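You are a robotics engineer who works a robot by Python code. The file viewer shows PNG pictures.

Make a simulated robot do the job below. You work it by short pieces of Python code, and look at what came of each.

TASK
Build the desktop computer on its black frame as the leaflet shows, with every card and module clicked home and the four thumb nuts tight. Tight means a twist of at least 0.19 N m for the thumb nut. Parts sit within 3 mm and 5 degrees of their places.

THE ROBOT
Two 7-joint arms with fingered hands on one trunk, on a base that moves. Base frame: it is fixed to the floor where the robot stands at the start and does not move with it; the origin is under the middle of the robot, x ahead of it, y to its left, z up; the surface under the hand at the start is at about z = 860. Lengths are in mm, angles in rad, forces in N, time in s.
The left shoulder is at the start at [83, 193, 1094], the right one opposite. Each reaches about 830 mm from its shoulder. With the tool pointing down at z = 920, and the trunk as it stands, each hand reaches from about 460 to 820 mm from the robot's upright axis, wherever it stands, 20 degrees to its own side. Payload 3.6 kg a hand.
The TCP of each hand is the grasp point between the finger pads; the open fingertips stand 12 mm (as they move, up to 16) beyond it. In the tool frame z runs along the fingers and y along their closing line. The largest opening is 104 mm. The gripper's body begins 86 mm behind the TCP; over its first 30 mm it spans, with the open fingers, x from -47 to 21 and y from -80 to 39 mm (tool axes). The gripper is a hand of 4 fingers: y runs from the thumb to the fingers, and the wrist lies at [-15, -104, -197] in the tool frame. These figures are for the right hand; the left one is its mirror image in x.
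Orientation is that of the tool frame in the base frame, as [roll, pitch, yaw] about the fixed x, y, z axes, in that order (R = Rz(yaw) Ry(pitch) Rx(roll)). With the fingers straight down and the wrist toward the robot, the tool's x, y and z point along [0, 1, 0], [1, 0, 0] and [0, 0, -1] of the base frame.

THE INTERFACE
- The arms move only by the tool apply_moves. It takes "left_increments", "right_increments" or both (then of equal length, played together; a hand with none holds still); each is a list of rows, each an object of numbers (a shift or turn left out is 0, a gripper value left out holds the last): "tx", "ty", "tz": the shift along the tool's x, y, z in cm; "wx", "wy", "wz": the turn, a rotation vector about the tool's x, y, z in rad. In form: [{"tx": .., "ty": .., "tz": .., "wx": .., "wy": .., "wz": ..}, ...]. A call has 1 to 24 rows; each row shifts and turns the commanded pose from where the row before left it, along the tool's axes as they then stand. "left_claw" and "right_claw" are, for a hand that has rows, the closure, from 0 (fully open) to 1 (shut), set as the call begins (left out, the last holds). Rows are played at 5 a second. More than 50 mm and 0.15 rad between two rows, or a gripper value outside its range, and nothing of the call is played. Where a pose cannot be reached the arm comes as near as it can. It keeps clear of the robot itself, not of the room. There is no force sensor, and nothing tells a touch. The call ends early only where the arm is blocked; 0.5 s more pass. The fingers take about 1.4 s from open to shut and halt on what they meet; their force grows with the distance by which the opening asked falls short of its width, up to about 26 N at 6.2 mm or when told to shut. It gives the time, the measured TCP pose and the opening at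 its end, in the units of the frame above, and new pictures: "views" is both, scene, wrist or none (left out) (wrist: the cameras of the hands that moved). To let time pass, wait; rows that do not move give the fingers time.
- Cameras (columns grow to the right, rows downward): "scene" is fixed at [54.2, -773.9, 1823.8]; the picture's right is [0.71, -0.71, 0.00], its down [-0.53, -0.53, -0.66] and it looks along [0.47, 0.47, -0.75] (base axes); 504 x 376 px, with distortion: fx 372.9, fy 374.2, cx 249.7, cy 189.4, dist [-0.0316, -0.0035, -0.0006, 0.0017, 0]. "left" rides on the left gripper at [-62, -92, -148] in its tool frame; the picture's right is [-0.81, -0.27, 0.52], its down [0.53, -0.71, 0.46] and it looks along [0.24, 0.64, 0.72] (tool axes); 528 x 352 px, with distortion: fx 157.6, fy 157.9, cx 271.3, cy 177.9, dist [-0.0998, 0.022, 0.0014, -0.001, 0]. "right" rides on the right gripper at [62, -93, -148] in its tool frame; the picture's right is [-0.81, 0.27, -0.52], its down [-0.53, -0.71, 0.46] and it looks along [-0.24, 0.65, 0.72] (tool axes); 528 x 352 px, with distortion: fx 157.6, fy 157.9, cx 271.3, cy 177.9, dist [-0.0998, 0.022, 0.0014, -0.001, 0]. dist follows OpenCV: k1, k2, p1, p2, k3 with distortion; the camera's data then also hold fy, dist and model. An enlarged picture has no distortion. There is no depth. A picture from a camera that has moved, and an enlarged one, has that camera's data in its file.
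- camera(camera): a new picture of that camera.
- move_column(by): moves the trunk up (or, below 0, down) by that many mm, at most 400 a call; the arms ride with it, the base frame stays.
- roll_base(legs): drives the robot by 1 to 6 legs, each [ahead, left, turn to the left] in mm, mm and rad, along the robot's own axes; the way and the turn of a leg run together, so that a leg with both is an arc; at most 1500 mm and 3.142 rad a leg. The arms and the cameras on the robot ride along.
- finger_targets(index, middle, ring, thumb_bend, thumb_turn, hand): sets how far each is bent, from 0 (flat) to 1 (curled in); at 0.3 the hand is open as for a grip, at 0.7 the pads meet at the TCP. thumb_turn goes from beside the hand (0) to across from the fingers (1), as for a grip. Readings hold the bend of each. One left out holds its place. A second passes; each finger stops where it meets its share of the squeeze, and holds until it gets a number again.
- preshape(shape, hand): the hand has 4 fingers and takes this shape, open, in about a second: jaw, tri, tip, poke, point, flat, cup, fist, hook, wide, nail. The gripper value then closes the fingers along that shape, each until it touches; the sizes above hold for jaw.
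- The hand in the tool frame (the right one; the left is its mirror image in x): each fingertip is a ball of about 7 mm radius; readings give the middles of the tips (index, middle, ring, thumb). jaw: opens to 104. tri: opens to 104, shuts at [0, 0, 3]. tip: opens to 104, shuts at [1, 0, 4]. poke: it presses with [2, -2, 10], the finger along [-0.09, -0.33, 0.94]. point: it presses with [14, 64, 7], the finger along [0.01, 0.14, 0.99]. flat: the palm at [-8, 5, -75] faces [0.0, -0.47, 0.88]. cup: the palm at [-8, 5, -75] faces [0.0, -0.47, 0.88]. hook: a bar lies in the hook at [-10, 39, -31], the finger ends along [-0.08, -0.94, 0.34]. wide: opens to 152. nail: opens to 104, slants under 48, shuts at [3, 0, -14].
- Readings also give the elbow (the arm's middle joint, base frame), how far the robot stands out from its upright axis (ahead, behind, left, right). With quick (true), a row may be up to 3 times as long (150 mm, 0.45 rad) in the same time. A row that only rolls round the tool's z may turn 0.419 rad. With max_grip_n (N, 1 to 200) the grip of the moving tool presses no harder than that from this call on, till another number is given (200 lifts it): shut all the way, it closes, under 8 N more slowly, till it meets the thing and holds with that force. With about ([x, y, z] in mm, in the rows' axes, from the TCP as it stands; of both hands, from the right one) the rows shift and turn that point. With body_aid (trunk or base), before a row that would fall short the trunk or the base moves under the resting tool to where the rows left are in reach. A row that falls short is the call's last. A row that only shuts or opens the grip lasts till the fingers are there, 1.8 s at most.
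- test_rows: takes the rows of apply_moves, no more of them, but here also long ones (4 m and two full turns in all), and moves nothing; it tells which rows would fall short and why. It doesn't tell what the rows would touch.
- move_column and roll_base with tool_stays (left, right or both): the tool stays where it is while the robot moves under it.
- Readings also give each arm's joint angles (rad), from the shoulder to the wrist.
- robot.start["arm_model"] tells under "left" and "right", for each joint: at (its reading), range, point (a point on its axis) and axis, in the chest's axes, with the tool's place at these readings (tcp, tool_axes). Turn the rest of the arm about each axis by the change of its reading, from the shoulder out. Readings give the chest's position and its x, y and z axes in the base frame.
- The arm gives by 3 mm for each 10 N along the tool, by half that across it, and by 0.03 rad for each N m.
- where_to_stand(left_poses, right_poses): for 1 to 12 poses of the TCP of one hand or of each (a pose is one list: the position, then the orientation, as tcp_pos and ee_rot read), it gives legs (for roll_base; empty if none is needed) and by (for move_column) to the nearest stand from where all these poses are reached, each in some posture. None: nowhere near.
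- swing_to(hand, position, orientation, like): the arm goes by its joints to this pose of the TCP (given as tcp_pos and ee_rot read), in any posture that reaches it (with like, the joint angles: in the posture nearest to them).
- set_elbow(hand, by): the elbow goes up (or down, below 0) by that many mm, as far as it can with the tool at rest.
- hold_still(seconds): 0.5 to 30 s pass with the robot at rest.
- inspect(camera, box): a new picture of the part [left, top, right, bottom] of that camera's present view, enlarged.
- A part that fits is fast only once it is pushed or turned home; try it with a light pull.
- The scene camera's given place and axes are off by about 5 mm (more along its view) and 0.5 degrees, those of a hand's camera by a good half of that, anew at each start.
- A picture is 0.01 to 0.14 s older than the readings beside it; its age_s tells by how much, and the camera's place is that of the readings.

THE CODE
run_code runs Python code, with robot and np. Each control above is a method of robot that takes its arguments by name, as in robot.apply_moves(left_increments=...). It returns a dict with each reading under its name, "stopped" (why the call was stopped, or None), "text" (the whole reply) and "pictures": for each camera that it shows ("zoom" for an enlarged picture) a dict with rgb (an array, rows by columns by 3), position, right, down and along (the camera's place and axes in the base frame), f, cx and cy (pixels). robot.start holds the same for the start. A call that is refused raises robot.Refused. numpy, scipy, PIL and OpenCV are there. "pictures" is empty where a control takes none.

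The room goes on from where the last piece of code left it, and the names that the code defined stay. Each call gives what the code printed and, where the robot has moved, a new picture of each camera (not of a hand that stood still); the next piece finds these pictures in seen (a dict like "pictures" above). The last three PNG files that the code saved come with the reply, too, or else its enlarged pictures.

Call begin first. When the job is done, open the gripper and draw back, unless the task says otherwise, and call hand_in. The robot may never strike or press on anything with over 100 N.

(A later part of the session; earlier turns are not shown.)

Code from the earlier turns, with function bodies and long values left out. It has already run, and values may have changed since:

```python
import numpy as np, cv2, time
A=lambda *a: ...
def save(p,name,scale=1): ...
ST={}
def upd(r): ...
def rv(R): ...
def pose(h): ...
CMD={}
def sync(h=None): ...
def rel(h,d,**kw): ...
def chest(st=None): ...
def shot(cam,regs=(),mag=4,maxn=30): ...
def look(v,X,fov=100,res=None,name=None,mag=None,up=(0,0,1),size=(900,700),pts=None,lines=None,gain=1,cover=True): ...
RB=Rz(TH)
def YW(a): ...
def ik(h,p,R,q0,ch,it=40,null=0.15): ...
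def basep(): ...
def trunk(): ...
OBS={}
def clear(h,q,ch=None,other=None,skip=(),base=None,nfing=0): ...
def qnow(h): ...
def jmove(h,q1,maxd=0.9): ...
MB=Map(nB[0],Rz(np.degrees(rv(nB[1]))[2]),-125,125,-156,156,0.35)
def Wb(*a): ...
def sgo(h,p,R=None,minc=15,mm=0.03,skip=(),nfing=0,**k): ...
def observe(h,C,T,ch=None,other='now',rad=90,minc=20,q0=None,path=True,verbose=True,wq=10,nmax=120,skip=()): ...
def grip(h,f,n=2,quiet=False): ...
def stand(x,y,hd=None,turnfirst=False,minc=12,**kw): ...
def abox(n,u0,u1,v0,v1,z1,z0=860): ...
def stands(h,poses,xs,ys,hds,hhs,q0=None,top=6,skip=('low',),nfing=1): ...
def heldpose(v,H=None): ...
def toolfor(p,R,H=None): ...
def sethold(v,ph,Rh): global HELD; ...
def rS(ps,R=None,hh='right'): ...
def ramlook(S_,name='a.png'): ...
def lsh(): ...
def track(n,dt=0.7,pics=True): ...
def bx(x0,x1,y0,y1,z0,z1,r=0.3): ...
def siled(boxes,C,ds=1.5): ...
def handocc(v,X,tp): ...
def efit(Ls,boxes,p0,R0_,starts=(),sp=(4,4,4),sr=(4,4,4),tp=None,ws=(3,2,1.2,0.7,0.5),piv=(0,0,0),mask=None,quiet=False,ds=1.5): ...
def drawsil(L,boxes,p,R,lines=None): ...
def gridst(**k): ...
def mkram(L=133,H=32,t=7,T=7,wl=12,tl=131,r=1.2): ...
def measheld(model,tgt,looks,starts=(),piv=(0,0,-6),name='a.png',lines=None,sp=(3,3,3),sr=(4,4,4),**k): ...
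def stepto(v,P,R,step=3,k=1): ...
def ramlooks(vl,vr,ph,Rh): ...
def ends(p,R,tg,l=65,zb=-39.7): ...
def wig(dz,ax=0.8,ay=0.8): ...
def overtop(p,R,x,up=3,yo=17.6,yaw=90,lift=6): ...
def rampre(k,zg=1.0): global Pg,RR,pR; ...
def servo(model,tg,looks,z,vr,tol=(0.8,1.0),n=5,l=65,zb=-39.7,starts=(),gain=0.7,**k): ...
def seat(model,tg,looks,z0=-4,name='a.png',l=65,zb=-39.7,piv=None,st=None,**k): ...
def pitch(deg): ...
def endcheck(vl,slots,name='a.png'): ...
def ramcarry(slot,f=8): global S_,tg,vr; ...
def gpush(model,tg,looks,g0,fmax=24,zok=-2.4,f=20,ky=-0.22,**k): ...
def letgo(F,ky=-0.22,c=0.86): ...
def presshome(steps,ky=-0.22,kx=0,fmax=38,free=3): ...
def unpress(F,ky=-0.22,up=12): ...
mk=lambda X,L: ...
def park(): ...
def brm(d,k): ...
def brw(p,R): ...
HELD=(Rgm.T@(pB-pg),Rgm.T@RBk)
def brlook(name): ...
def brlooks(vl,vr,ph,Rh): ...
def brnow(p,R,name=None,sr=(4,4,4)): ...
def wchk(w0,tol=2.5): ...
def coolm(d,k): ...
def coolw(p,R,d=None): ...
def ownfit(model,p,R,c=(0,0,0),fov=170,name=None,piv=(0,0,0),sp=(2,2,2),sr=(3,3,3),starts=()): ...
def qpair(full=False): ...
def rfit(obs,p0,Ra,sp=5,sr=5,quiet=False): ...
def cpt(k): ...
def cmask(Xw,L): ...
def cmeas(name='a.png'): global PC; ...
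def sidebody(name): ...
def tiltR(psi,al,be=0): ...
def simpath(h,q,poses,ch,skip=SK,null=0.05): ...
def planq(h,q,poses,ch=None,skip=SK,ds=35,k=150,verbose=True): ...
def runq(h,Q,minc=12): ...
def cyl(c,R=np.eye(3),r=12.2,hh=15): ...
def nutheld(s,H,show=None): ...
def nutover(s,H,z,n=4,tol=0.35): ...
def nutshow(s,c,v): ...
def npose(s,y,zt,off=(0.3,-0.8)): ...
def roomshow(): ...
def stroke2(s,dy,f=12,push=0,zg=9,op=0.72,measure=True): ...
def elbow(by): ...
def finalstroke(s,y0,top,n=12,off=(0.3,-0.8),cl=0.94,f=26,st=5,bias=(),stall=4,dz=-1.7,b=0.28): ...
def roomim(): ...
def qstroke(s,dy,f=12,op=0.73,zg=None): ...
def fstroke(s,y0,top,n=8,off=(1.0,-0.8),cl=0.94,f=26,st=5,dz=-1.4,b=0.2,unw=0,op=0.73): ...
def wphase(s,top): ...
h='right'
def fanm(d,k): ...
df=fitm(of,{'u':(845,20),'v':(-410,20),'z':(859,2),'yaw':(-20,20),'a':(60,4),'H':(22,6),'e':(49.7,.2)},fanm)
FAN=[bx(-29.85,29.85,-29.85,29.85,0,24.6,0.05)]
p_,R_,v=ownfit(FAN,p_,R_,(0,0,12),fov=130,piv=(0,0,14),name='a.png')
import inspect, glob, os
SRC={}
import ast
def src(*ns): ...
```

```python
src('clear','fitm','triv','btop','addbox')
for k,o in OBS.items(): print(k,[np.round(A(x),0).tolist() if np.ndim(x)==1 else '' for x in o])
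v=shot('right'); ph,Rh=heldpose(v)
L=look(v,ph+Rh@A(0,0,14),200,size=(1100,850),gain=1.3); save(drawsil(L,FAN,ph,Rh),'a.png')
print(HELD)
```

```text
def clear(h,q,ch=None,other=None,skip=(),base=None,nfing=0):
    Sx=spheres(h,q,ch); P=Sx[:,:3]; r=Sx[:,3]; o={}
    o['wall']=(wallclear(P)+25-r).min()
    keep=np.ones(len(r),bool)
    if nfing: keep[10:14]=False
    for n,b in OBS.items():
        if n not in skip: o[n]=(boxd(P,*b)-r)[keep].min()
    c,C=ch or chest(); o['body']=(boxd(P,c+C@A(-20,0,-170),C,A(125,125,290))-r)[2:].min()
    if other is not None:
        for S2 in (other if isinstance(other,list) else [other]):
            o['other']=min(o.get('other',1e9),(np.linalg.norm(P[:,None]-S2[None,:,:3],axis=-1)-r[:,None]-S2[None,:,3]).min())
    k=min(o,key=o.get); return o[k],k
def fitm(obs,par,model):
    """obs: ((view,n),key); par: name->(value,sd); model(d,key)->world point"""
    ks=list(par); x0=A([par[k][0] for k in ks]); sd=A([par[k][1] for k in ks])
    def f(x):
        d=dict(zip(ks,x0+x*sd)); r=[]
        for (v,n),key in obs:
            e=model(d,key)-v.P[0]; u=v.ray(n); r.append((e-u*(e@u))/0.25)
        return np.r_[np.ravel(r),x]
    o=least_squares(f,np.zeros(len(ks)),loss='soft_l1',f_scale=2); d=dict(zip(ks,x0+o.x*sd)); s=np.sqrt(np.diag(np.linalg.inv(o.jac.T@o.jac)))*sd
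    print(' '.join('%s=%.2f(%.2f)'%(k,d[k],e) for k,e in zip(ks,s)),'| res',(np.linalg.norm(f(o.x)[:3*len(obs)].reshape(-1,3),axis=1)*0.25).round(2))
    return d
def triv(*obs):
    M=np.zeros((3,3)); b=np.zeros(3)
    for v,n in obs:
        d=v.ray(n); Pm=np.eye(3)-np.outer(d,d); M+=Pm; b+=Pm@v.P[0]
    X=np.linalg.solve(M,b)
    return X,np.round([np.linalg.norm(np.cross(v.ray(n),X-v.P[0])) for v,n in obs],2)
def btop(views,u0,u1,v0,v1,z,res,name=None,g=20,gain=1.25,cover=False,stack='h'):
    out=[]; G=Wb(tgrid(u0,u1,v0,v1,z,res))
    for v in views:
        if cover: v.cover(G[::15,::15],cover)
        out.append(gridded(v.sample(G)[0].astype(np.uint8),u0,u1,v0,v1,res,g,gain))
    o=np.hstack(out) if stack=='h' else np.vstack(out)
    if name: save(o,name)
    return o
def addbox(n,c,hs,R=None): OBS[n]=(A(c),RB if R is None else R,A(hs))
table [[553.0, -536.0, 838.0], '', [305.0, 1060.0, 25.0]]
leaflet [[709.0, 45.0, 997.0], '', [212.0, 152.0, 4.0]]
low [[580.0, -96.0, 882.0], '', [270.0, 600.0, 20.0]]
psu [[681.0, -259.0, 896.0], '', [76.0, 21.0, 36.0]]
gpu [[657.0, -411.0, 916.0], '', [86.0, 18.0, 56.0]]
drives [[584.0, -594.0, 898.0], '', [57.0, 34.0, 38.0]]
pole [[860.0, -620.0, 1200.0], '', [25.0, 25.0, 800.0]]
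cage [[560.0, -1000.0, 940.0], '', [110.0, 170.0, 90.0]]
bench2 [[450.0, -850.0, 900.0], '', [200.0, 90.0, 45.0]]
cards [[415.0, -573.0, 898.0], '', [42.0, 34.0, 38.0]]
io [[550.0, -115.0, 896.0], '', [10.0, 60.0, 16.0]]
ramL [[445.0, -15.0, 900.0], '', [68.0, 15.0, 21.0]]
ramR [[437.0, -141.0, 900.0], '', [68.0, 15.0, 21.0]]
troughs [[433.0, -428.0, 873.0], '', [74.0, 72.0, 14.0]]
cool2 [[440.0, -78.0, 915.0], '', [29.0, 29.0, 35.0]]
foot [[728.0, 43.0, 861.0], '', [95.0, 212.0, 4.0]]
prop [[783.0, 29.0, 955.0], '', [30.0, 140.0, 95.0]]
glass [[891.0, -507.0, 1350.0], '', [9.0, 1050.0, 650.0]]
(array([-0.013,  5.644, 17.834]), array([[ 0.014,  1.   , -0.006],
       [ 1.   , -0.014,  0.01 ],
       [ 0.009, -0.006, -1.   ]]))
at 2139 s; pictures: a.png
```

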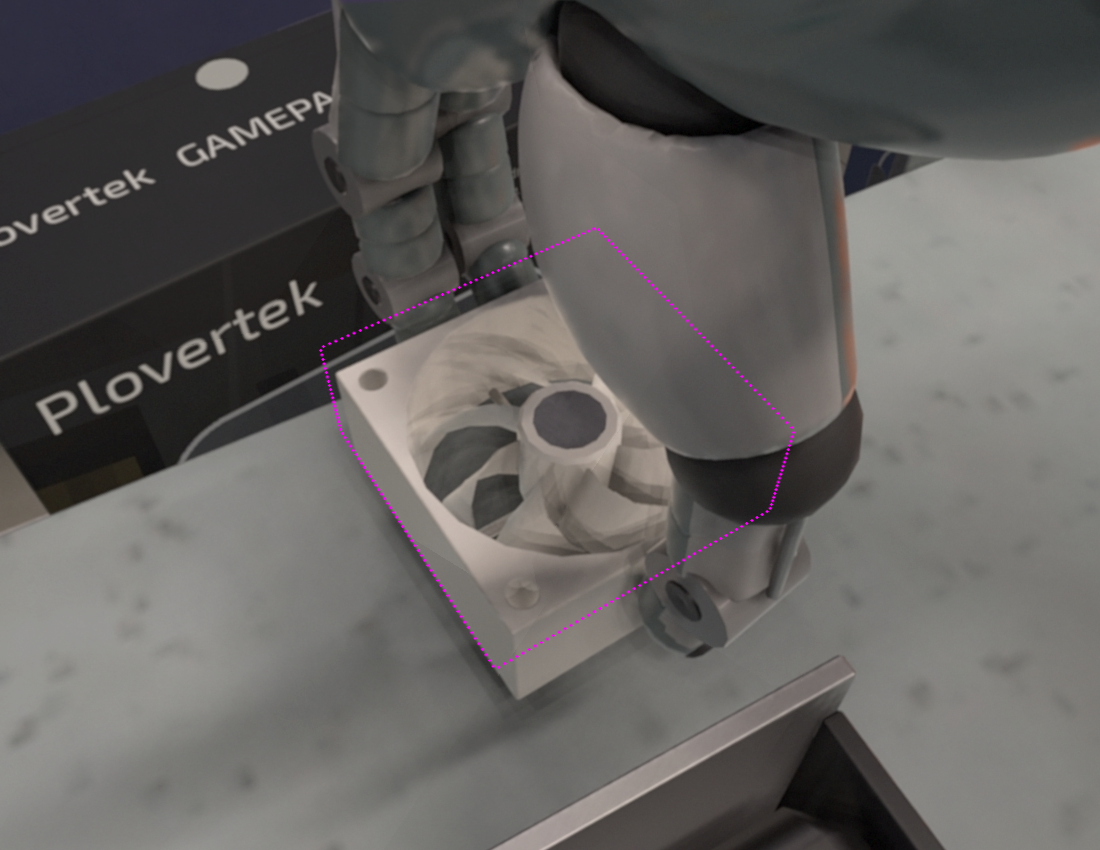

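```python
src('tgrid')
obs=[(L.o(337,374),(29.85,29.85,24.6)),(L.o(513,628),(-29.85,29.85,24.6)),(L.o(519,699),(-29.85,29.85,0)),(L.o(372,379),(25,25,24.6)),(L.o(522,592),(-25,25,24.6)),(L.o(568,419),(0,0,24.6))]
print(np.degrees(rv(RB.T@Rh)))
out=rfit(obs,ph+RB@A(-6,0,0),Rh)
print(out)
```

```text
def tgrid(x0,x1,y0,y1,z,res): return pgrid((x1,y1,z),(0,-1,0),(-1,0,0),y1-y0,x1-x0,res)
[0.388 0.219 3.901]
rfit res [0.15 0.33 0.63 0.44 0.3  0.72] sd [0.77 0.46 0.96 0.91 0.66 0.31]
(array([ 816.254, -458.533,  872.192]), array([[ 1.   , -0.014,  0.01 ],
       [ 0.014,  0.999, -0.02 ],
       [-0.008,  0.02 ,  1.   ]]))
at 2139 s; pictures: none, as the robot has not moved
```

```python
p_,R_=out; sethold(v,p_,R_); print(HELD)
print(ST['right_width'], qnow('right').round(2), trunk(), basep())
w0=ST['right_width']
# plan: lift 100 mm straight up
q=qnow('right'); p0,R0=CMD['right']
for dz in (30,60,90,120,150):
    q,m,_=ik('right',p0+A(0,0,dz),R0,q,chest(),it=14,null=0.05); print(dz,round(m,2),q.round(2),clear('right',q,None,None,skip=('low','glass'),nfing=0))
```

```text
(array([-0.214, -0.03 , 20.007]), array([[ 0.022,  0.999, -0.019],
       [ 0.999, -0.022,  0.016],
       [ 0.014, -0.019, -1.   ]]))
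54.3 [ 1.44  0.83 -1.06  1.44  0.74 -1.1   0.8 ] 112.0 [ 142.1   -277.9      9.969]
30 0.85 [ 1.48  0.85 -1.06  1.47  0.79 -1.16  0.78] (np.float64(21.19370306145229), 'gpu')
60 0.79 [ 1.54  0.86 -1.05  1.49  0.82 -1.22  0.77] (np.float64(29.123922258383978), 'gpu')
90 0.73 [ 1.6   0.87 -1.04  1.51  0.86 -1.27  0.76] (np.float64(31.631741109701814), 'gpu')
120 0.68 [ 1.66  0.87 -1.04  1.51  0.9  -1.33  0.74] (np.float64(47.905280345918484), 'gpu')
150 0.63 [ 1.72  0.87 -1.04  1.51  0.93 -1.38  0.72] (np.float64(71.74387130187021), 'gpu')
at 2139 s; pictures: none, as the robot has not moved
```

```python
rel('right',RB@A(-3,0,40),step=10,quiet=True); print(ST['right_width'])
rel('right',RB@A(-3,0,95),step=16,quiet=True); print(ST['right_width'],pose('right')[0],CMD['right'][0])
p_,R_,v=ownfit(FAN,*heldpose(shot('right')),c=(0,0,14),fov=170,name='a.png',piv=(0,0,14),sp=(1,1,1),sr=(2,2,2))
tgF=(MB.W(A(0.08,-59.32,64.2)),MB.R)
pT,RT=toolfor(*tgF); print(pT,np.degrees(rv(RT@YW(0).T)))
print(stands('right',[(pT+A(0,0,60),RT),(pT,RT)],(-180,-140,-100),(-200,-150,-100,-50),(0,10),(trunk(),),q0=qnow('right')))
```

```text
54.3
53.7 [ 810.7 -459.  1027.9] [ 810.668 -458.16  1026.252]
t2142 in tool [-0.46  0.67  5.58] rot in bench [ 0.97 -0.22  3.23] w 53.7 [[8.5, 34.4, 3.9], [-8.3, 33.7, 3.9], [1.3, -35.5, 2.4]]
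[440.328 -76.817 963.571] [-0.92  -0.05   0.268]
69 (-140, -100, 0, 112.0) m0.47 clr 69 cool2 [ 1.95  0.28 -1.46  1.59  0.89 -1.54  1.34]
69 (-180, -50, 0, 112.0) m0.52 clr 69 cool2 [ 1.88  0.36 -1.36  1.5   0.85 -1.48  1.16]
69 (-180, -200, 10, 112.0) m0.46 clr 69 cool2 [ 1.93  0.17 -1.42  1.3   0.84 -1.55  1.32]
69 (-140, -50, 0, 112.0) m0.47 clr 69 cool2 [ 1.92  0.42 -1.43  1.69  0.88 -1.53  1.29]
69 (-180, -150, 0, 112.0) m0.47 clr 69 cool2 [ 1.92  0.06 -1.41  1.24  0.84 -1.48  1.22]
69 (-140, -150, 0, 112.0) m0.47 clr 69 cool2 [ 1.96  0.13 -1.48  1.45  0.89 -1.54  1.37]
[(np.float64(68.96619523701463), (-140, -100, 0, 112.0), np.float64(0.46766571112394173), (np.float64(68.96619523701463), 'cool2'), [array([ 1.945,  0.279, -1.463,  1.587,  0.889, -1.539,  1.344]), array([ 1.914,  0.28 , -1.611,  1.576,  0.848, -1.412,  1.435])]), (np.float64(68.9661952370144), (-180, -50, 0, 112.0), np.float64(0.5226068170176017), (np.float64(68.9661952370144), 'cool2'), [array([ 1.881,  0.358, -1.363,  1.497,  0.85 , -1.485,  1.157]), array([ 1.84 ,  0.367, -1.494,  1.486,  0.812, -1.358,  1.239])]), (np.float64(68.96619523701395), (-180, -200, 10, 112.0), np.float64(0.461477552536794), (np.float64(68.96619523701395), 'cool2'), [array([ 1.93 ,  0.171, -1.424,  1.296,  0.839, -1.546,  1.321]), array([ 1.893,  0.174, -1.566,  1.284,  0.837, -1.42 ,  1.411])]), (np.float64(68.96619523701395), (-140, -50, 0, 112.0), np.float64(0.47450168832271267), (np.float64(68.96619523701395), 'cool2'), [array([ 1.916,  0.425, -1.425,  1.69 ,  0.884, -1.533,  1.291]), array([ 1.886,  0.429, -1.575,  1.68 ,  0.829, -1.402,  1.382])]), (np.float64(68.96619523701372), (-180, -150, 0, 112.0), np.float64(0.4652090896921608), (np.float64(68.96619523701372), 'cool2'), [array([ 1.924,  0.064, -1.413,  1.244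,  0.84 , -1.482,  1.219]), array([ 1.874,  0.068, -1.541,  1.232,  0.826, -1.364,  1.299])]), (np.float64(68.96619523701372), (-140, -150, 0, 112.0), np.float64(0.4672414990894691), (np.float64(68.96619523701372), 'cool2'), [array([ 1.961,  0.126, -1.481,  1.453,  0.889, -1.54 ,  1.368]), array([ 1.923,  0.126, -1.623,  1.442,  0.862, -1.417,  1.457])]), (np.float64(68.96619523701327), (-180, -100, 0, 112.0), np.float64(0.5175719446197762), (np.float64(68.96619523701327), 'cool2'), [array([ 1.906,  0.217, -1.394,  1.389,  0.845, -1.49 ,  1.2  ]), array([ 1.863,  0.223, -1.526,  1.378,  0.82 , -1.366,  1.283])]), (np.float64(68.96619523701304), (-180, -50, 10, 112.0), np.float64(0.4695751337529974), (np.float64(68.96619523701304), 'cool2'), [array([ 1.864,  0.622, -1.346,  1.68 ,  0.86 , -1.538,  1.234]), array([ 1.832,  0.631, -1.49 ,  1.669,  0.809, -1.404,  1.324])]), (np.float64(68.59419153755294), (-180, -100, 10, 112.0), np.float64(0.457294610250353), (np.float64(68.96619523701463), 'cool2'), [array([ 1.898,  0.48 , -1.391,  1.584,  0.857, -1.55 ,  1.288]), array([ 1.87 ,  0.486, -1.54 ,  1.573,  0.823, -1.416,  1.382])]), (np.float64(68.12872764477692), (-180, -150, 10, 112.0), np.float64(0.45419151763184606), (np.float64(68.96619523701372), 'cool2'), [array([ 1.92 ,  0.331, -1.416,  1.458,  0.851, -1.553,  1.318]), array([ 1.89 ,  0.335, -1.565,  1.447,  0.835, -1.421,  1.413])]), (np.float64(65.99966873703596), (-100, -50, 0, 112.0), np.float64(0.43999779158023977), (np.float64(68.96619523701327), 'cool2'), [array([ 1.97 ,  0.474, -1.497,  1.863,  0.924, -1.567,  1.429]), array([ 1.945,  0.471, -1.658,  1.853,  0.847, -1.439,  1.524])]), (np.float64(65.51379869006219), (-100, -100, 0, 112.0), np.float64(0.4367586579337479), (np.float64(68.96619523701418), 'cool2'),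 [array([ 2.006,  0.321, -1.54 ,  1.761,  0.941, -1.57 ,  1.491]), array([ 1.977,  0.313, -1.695,  1.75 ,  0.878, -1.446,  1.586])]), (np.float64(65.26289440206057), (-100, -150, 0, 112.0), np.float64(0.4350859626804038), (np.float64(68.96619523701418), 'cool2'), [array([ 2.023,  0.165, -1.559,  1.63 ,  0.952, -1.572,  1.522]), array([ 1.986,  0.156, -1.706,  1.62 ,  0.903, -1.453,  1.613])]), (np.float64(63.982520566727885), (-140, -50, 10, 112.0), np.float64(0.42655013711151923), (np.float64(68.96619523701372), 'cool2'), [array([ 1.908,  0.678, -1.415,  1.856,  0.894, -1.581,  1.364]), array([ 1.885,  0.682, -1.577,  1.845,  0.823, -1.446,  1.461])]), (np.float64(62.83167150659678), (-140, -100, 10, 112.0), np.float64(0.4188778100439785), (np.float64(68.9661952370135), 'cool2'), [array([ 1.953,  0.53 , -1.473,  1.761,  0.905, -1.588,  1.431]), array([ 1.933,  0.528, -1.637,  1.75 ,  0.851, -1.454,  1.531])]), (np.float64(62.64454575723073), (-140, -200, 10, 112.0), np.float64(0.41763030504820486), (np.float64(68.96619523701395), 'cool2'), [array([ 1.985,  0.218, -1.513,  1.485,  0.909, -1.589,  1.477]), array([ 1.957,  0.213, -1.667,  1.474,  0.893, -1.459,  1.574])]), (np.float64(62.57913642357037), (-140, -150, 10, 112.0), np.float64(0.41719424282380246), (np.float64(68.9661952370135), 'cool2'), [array([ 1.979,  0.376, -1.506,  1.638,  0.914, -1.59 ,  1.471]), array([ 1.957,  0.372, -1.666,  1.628,  0.878, -1.457,  1.57 ])]), (np.float64(59.891915553377885), (-100, -150, 10, 112.0), np.float64(0.3992794370225192), (np.float64(68.9661952370135), 'cool2'), [array([ 2.059,  0.399, -1.603,  1.797,  0.982, -1.608,  1.627]), array([ 2.029,  0.383, -1.758,  1.786,  0.918, -1.485,  1.724])]), (np.float64(59.782845564083075), (-100, -200, 10, 112.0), np.float64(0.39855230376055384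), (np.float64(68.96619523701372), 'cool2'), [array([ 2.062,  0.239, -1.608,  1.647,  0.99 , -1.609,  1.637]), array([ 2.028,  0.224, -1.757,  1.636,  0.946, -1.486,  1.731])]), (np.float64(59.753875606308085), (-100, -200, 0, 112.0), np.float64(0.39835917070872057), (np.float64(68.96619523701418), 'cool2'), [array([ 2.025,  0.005, -1.562,  1.469,  0.953, -1.569,  1.522]), array([ 1.974, -0.003, -1.694,  1.458,  0.912, -1.46 ,  1.603])]), (np.float64(59.208643209340686), (-100, -100, 10, 112.0), np.float64(0.3947242880622712), (np.float64(68.96619523701418), 'cool2'), [array([ 2.029,  0.558, -1.566,  1.92 ,  0.959, -1.612,  1.58 ]), array([ 2.004,  0.547, -1.73 ,  1.909,  0.878, -1.486,  1.679])]), (np.float64(58.894595715343186), (-100, -50, 10, 112.0), np.float64(0.39263063810228793), (np.float64(68.9661952370144), 'cool2'), [array([ 1.97 ,  0.717, -1.495,  2.017,  0.932, -1.614,  1.499]), array([ 1.949,  0.713, -1.668,  2.006,  0.835, -1.485,  1.597])]), (np.float64(54.647946737299485), (-140, -200, 0, 112.0), np.float64(0.3643196449153299), (np.float64(68.96619523701372), 'cool2'), [array([ 1.97 , -0.036, -1.489,  1.282,  0.886, -1.528,  1.367]), array([ 1.917, -0.037, -1.617,  1.27 ,  0.864, -1.416,  1.446])]), (np.float64(44.4488962795064), (-180, -200, 0, 112.0), np.float64(0.29632597519670933), (np.float64(68.96619523701463), 'cool2'), [array([ 1.942, -0.105, -1.427,  1.051,  0.84 , -1.454,  1.212]), array([ 1.878, -0.104, -1.545,  1.037,  0.83 , -1.346,  1.283])])]
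at 2142 s; pictures: scene, right, a.png
```

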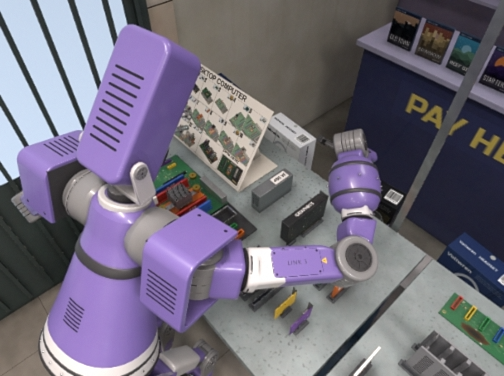

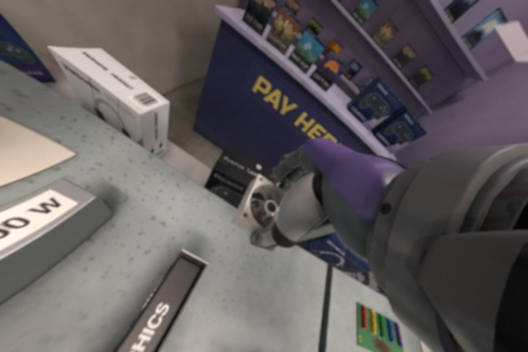

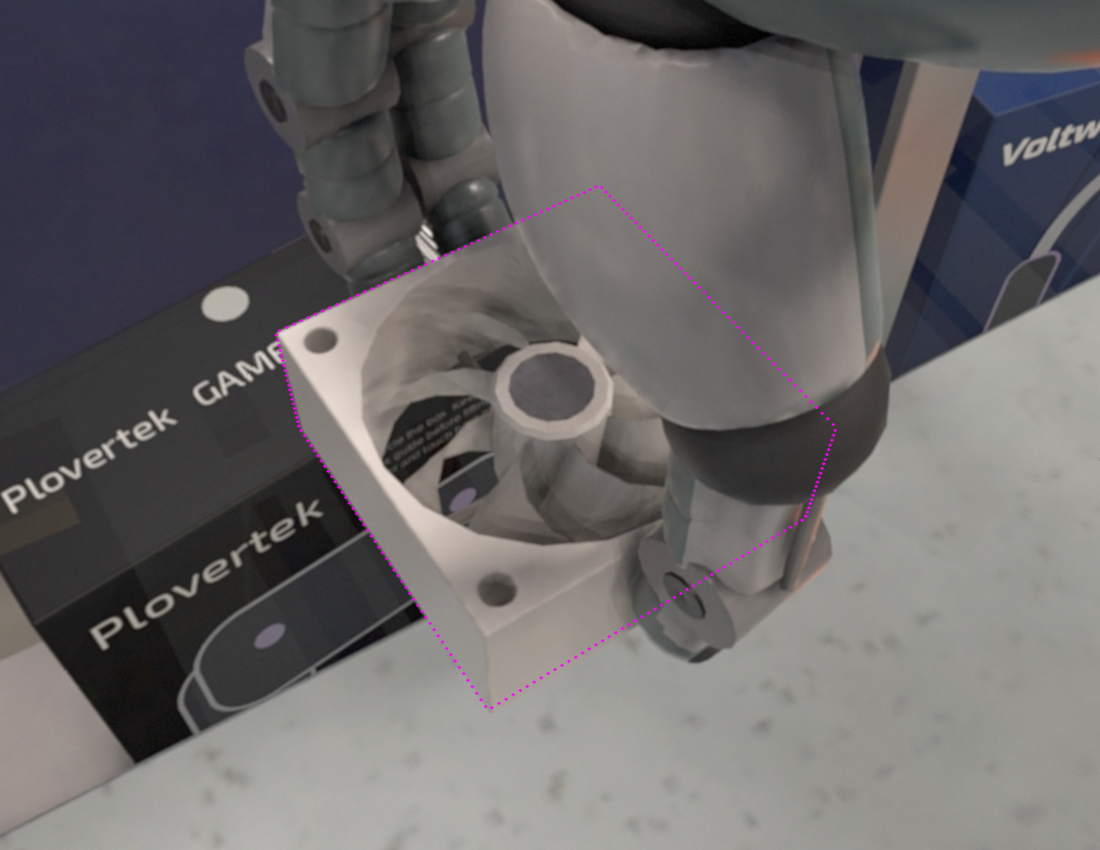

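```python
rel('right',RB@A(-40,0,0),step=14,quiet=True); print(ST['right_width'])
r=stand(-140,-130,A(np.radians(3))[()] if False else np.radians(3)) if False else None
src('_stand','basep'); print(basep())
```

```text
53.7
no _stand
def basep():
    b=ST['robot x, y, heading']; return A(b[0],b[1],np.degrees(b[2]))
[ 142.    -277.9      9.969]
at 2143 s; pictures: scene, right
```

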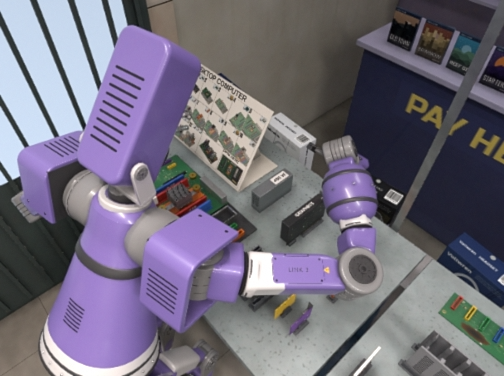

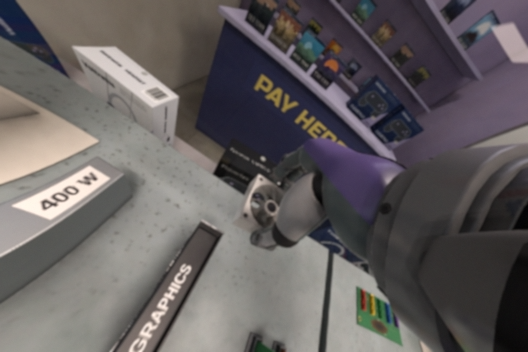

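```python
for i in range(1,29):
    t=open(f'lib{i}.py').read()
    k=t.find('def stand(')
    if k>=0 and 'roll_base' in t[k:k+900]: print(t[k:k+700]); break
r=stand(-140,-130,3); print(basep(),ST['right_width'],pose('right')[0],qnow('right').round(2))
```

```text
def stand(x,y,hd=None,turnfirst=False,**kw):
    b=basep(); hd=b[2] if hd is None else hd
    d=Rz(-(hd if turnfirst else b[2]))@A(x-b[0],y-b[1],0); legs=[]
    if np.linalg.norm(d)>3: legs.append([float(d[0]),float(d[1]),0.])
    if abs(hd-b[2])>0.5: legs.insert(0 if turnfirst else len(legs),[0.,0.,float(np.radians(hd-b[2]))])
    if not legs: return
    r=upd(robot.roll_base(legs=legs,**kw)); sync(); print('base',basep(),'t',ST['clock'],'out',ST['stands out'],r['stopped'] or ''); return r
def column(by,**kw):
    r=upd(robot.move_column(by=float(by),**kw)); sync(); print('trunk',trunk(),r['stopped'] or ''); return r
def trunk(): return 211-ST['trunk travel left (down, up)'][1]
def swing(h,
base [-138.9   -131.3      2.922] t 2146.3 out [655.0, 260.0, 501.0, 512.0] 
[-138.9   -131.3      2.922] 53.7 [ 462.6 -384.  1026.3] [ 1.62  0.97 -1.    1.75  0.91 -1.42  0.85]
at 2146 s; pictures: scene, right, left
```

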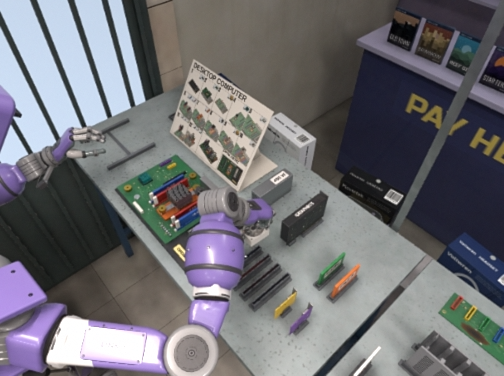

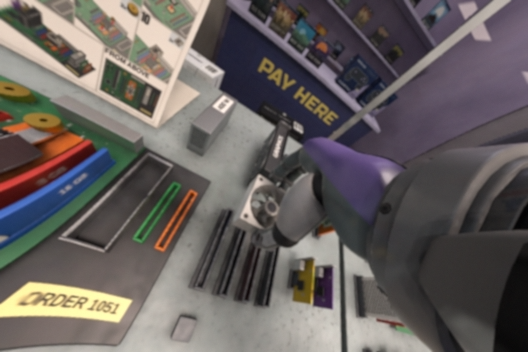

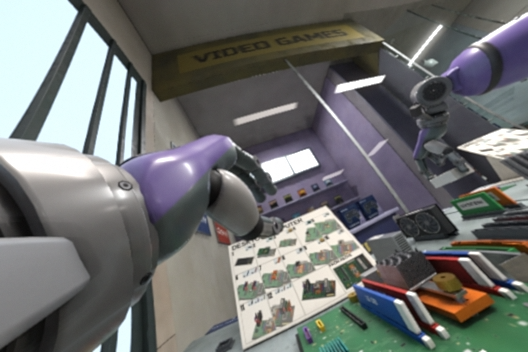

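View /workdir/runs/start0/leaf.png

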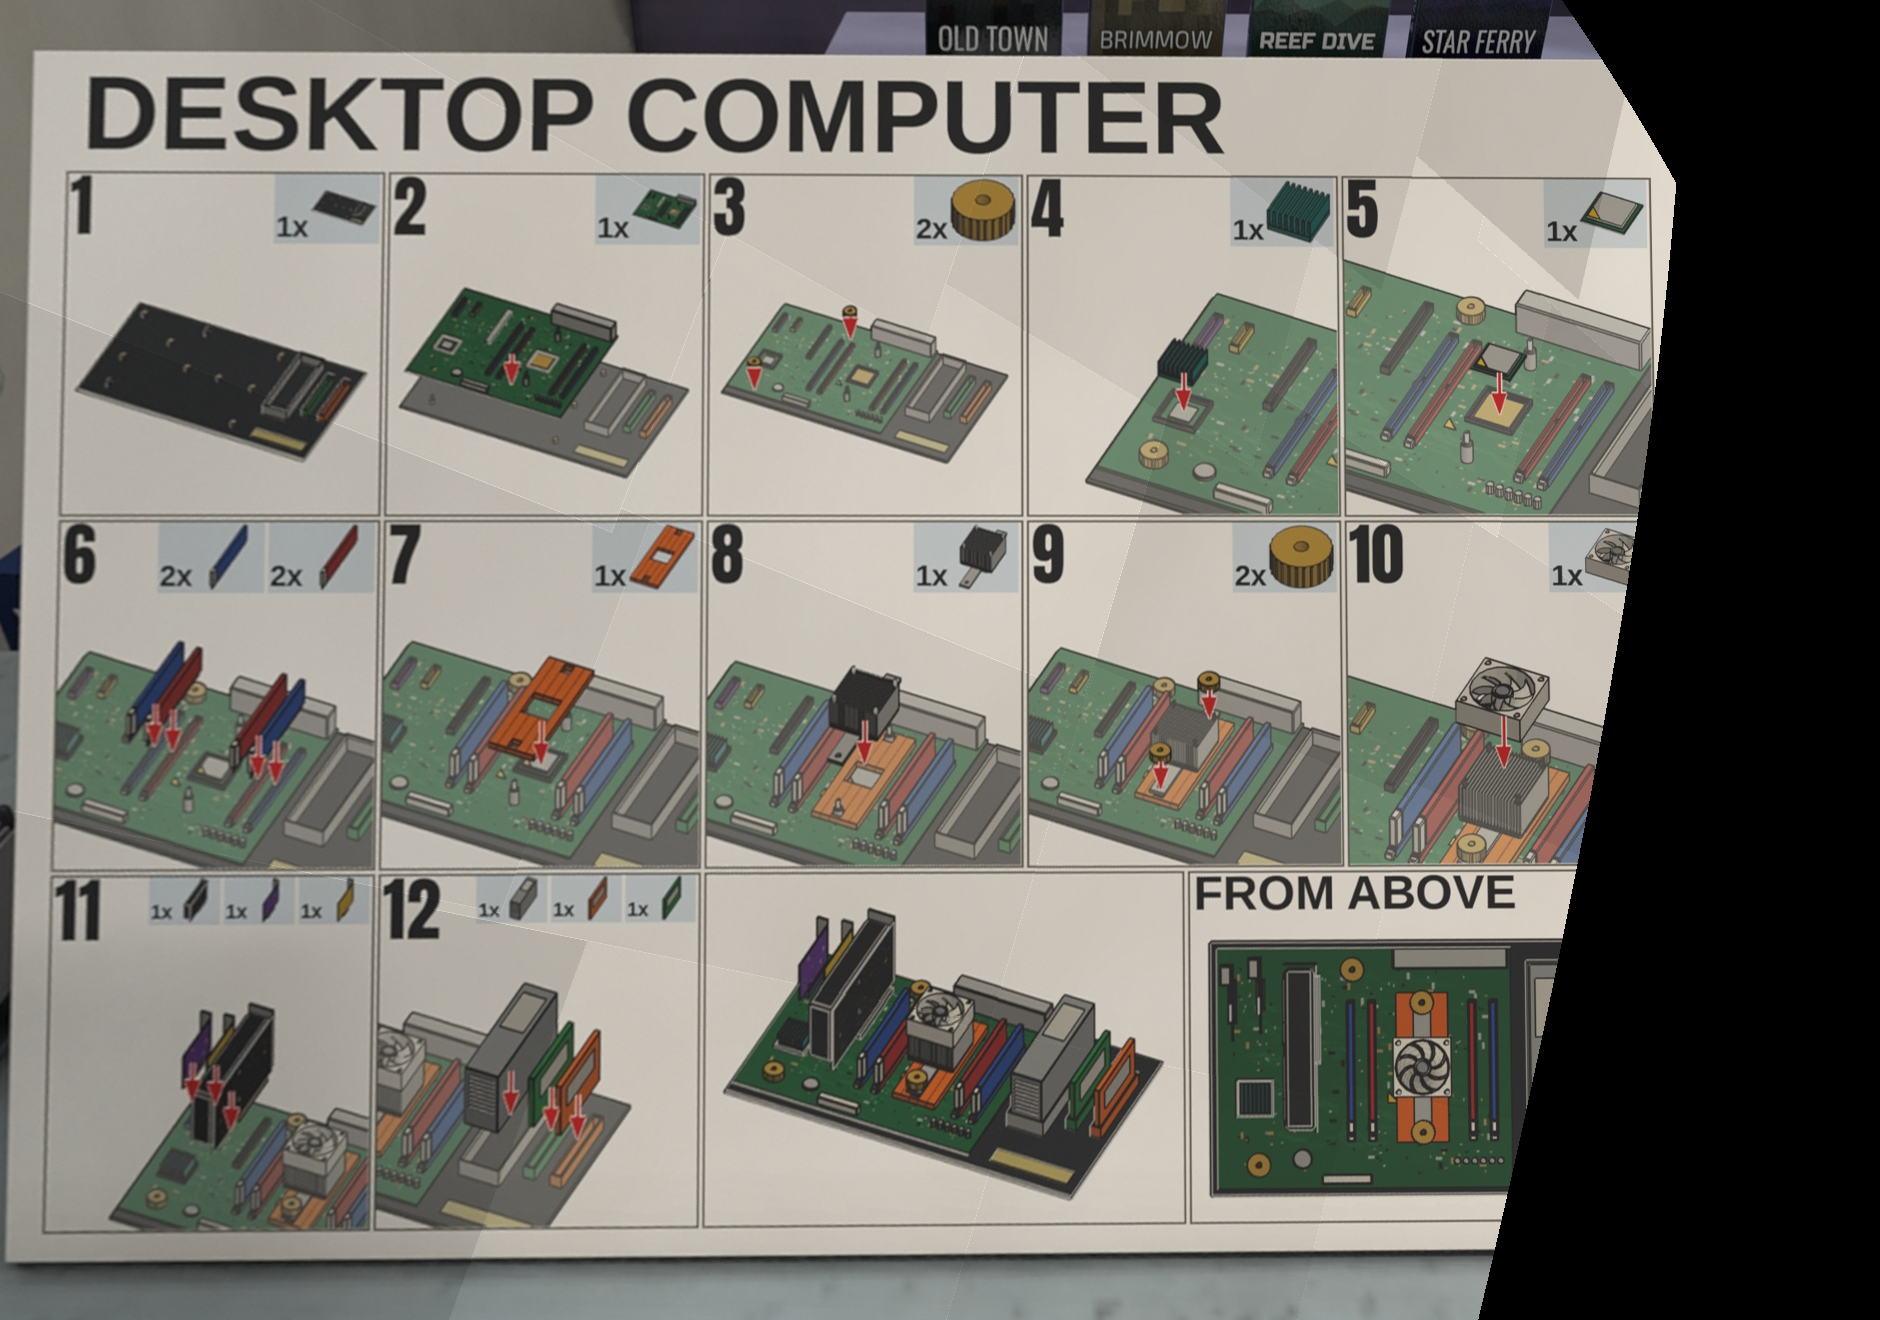

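View /workdir/runs/start0/leaf2.png

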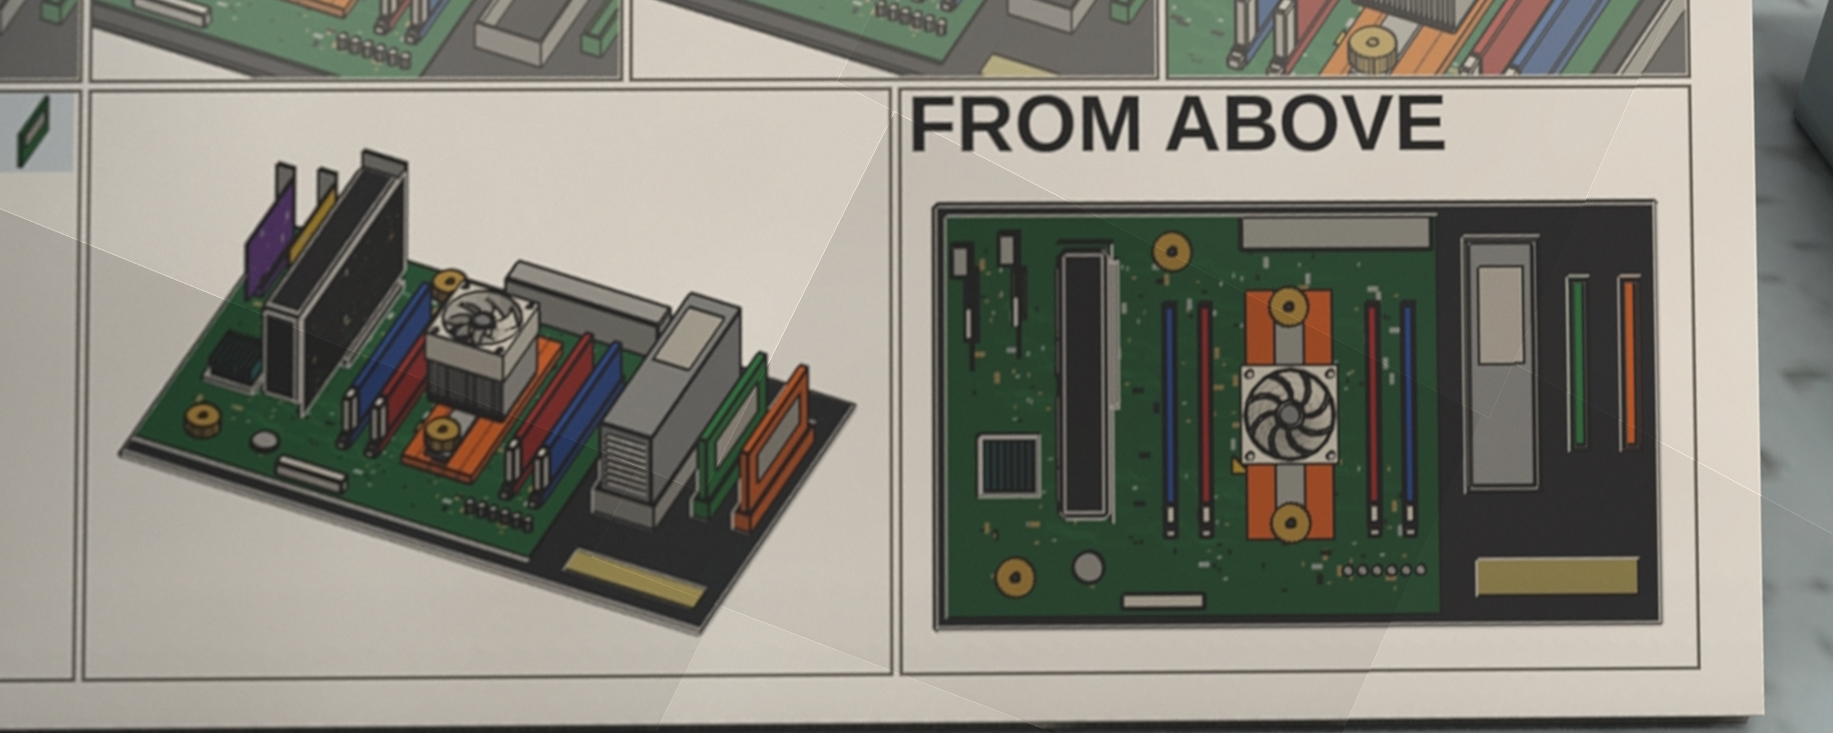

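```python
sgo('right',pT+A(0,0,62),RT,step=22,quiet=True); print(ST['right_width'],pose('right')[0],qnow('right').round(2))
oS=rS([pT+A(0,0,62),pT+A(0,0,20),pT],RT)
T=MB.W(A(0,-59,70))
o=observe('left',MB.W(A(-110,90,110)),T,other=oS)
o2=observe('left',MB.W(A(-130,130,170)),T,other=oS)
```

```text
53.4 [ 437.7  -77.9 1026. ] [ 1.75  0.21 -1.18  1.57  0.66 -1.73  1.22]
1881 cands
sc-6 q [ 0.94  0.63 -0.49  1.61 -0.62  0.18  0.98] tcp [ 514.   43. 1044.] z [ 0.91 -0.25 -0.34] cam [341.  79. 990.] clr 61 other path 61 other m0.91
sc-5 q [ 0.94  0.64 -0.51  1.58 -0.42  0.15  0.89] tcp [ 518.   51. 1036.] z [ 0.89 -0.27 -0.37] cam [341.  79. 990.] clr 58 low path 55 low m0.93
sc-5 q [ 0.91  0.54 -0.38  1.55 -0.74  0.37  1.09] tcp [ 509.   29. 1050.] z [ 0.88 -0.37 -0.3 ] cam [341.  79. 990.] clr 57 other path 53 low m0.94
2061 cands
sc-6 q [ 1.12  0.74 -0.71  1.4  -0.25  0.54  1.68] tcp [ 480.   22. 1052.] z [ 0.43 -0.83 -0.35] cam [ 323.  120. 1050.] clr 63 low path 51 low m0.95
sc-5 q [ 1.07  0.75 -0.56  1.52 -0.66  0.46  1.64] tcp [ 490.   41. 1065.] z [ 0.64 -0.62 -0.46] cam [ 323.  120. 1050.] clr 81 other path 70 other m1.00
sc-4 q [ 1.04  0.82 -0.69  1.53  0.07  0.21  1.37] tcp [ 502.   72. 1038.] z [ 0.62 -0.67 -0.41] cam [ 323.  120. 1050.] clr 63 low path 60 low m0.98
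at 2149 s; pictures: scene, right
```

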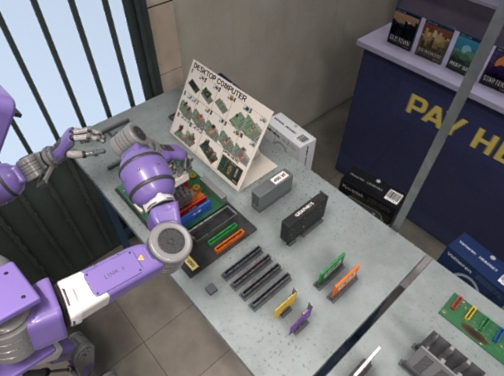

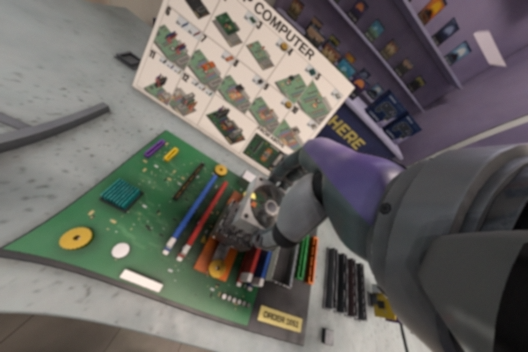

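```python
for C in [(0,120,105),(-40,110,100),(-200,-60,100)]:
    print(C); o=observe('left',MB.W(A(*C)),T,other=oS)
```

```text
(0, 120, 105)
227 cands
sc1039 q [ 1.92  0.47 -1.85  0.91 -0.31  0.55  0.65] tcp [590. -11. 964.] z [ 0.8  -0.15 -0.59] cam [ 454.  109. 1001.] clr 23 other path -30 other m0.46
(-40, 110, 100)
642 cands
sc4 q [ 1.38  0.54 -0.88  1.1  -0.98  0.53  1.25] tcp [575.   7. 977.] z [ 0.76 -0.27 -0.6 ] cam [412.  94. 980.] clr 50 low path 35 low m0.65
sc6 q [ 1.42  0.57 -1.03  0.99 -0.23  0.51  0.99] tcp [582.  22. 988.] z [ 0.71 -0.43 -0.55] cam [412.  94. 980.] clr 54 low path 11 low m0.54
sc6 q [ 1.35  0.54 -0.84  1.1  -0.74  0.59  1.  ] tcp [ 567.   -4. 1002.] z [ 0.79 -0.36 -0.49] cam [412.  94. 980.] clr 39 other path 34 low m0.65
(-200, -60, 100)
1206 cands
sc16 q [ 0.41  0.1  -0.26  2.   -0.93 -0.32  1.3 ] tcp [423.   6. 991.] z [ 0.9  -0.18 -0.39] cam [247. -52. 991.] clr 32 other path 32 other m0.50
sc41 q [ 0.7   0.42 -0.62  2.   -0.74 -0.85  0.92] tcp [445.  21. 977.] z [ 0.8   0.18 -0.57] cam [277. -57. 976.] clr 21 other path 21 other m0.51
sc42 q [ 0.41  0.32 -0.44  2.24 -0.92 -1.02  1.15] tcp [369.  76. 984.] z [ 0.78  0.19 -0.6 ] cam [ 228.  -41. 1010.] clr 50 low path 43 low m0.27
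at 2149 s; pictures: none, as the robot has not moved
```

```python
o=observe('left',MB.W(A(-40,110,100)),T,other=oS,verbose=False)
print(jmove('left',o[0][1])); sync()
sgo('right',pT+A(0,0,24),RT,step=12,quiet=True,nfing=1); print(ST['right_width'])
vl,vr=qpair(full=True)
def fanlooks(vl,vr,ph,Rh): return [look(vl,ph+Rh@A(0,0,2),110,size=(900,800),gain=1.3),look(vr,ph+Rh@A(0,0,2),150,size=(1000,800),gain=1.3)]
PINS=[bx(sx*25-2,sx*25+2,sy*25-2,sy*25+2,0,5.8,1.9) for sx in (1,-1) for sy in (1,-1)]
COOLT=[bx(-28.5,28.5,-28.5,28.5,-40,0,0.05)]+PINS
p_,R_,vr,Ls=measheld(FAN,tgF,fanlooks,piv=(0,0,12),sp=(2,2,2),sr=(3,3,3),name=None)
ims=[drawsil(L,FAN,p_,R_) for L in Ls]; save(np.hstack(ims),'a.png')
save(np.hstack([drawsil(L,COOLT,*tgF) for L in Ls]),'b.png')
```

```text
l t2151 p [ 461.1   60.7 1010.1] err [-0.3 -0.2 -1.1] [ 0.  -0.1 -0.1] w 28.3 q [ 0.76  0.68 -0.36  1.62 -0.5   0.41  1.12] 
l t2153 p [574.    6.5 978.9] err [-1.3  0.9  0.2] [ 0.2 -0.   0.1] w 28.3 q [ 1.39  0.55 -0.91  1.1  -0.95  0.52  1.24] 
True
53.4
efit [np.float64(0.46), np.float64(0.73)] [-1.04  0.63  1.24 -0.53 -0.82  0.77] others [np.float64(0.59)]
  off [ 0.97  2.27 26.58] rot [-0.51 -0.96  0.77] give [1.89 1.64 1.34] w 53.4 t2154
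at 2154 s; pictures: scene, right, left, a.png, b.png
```

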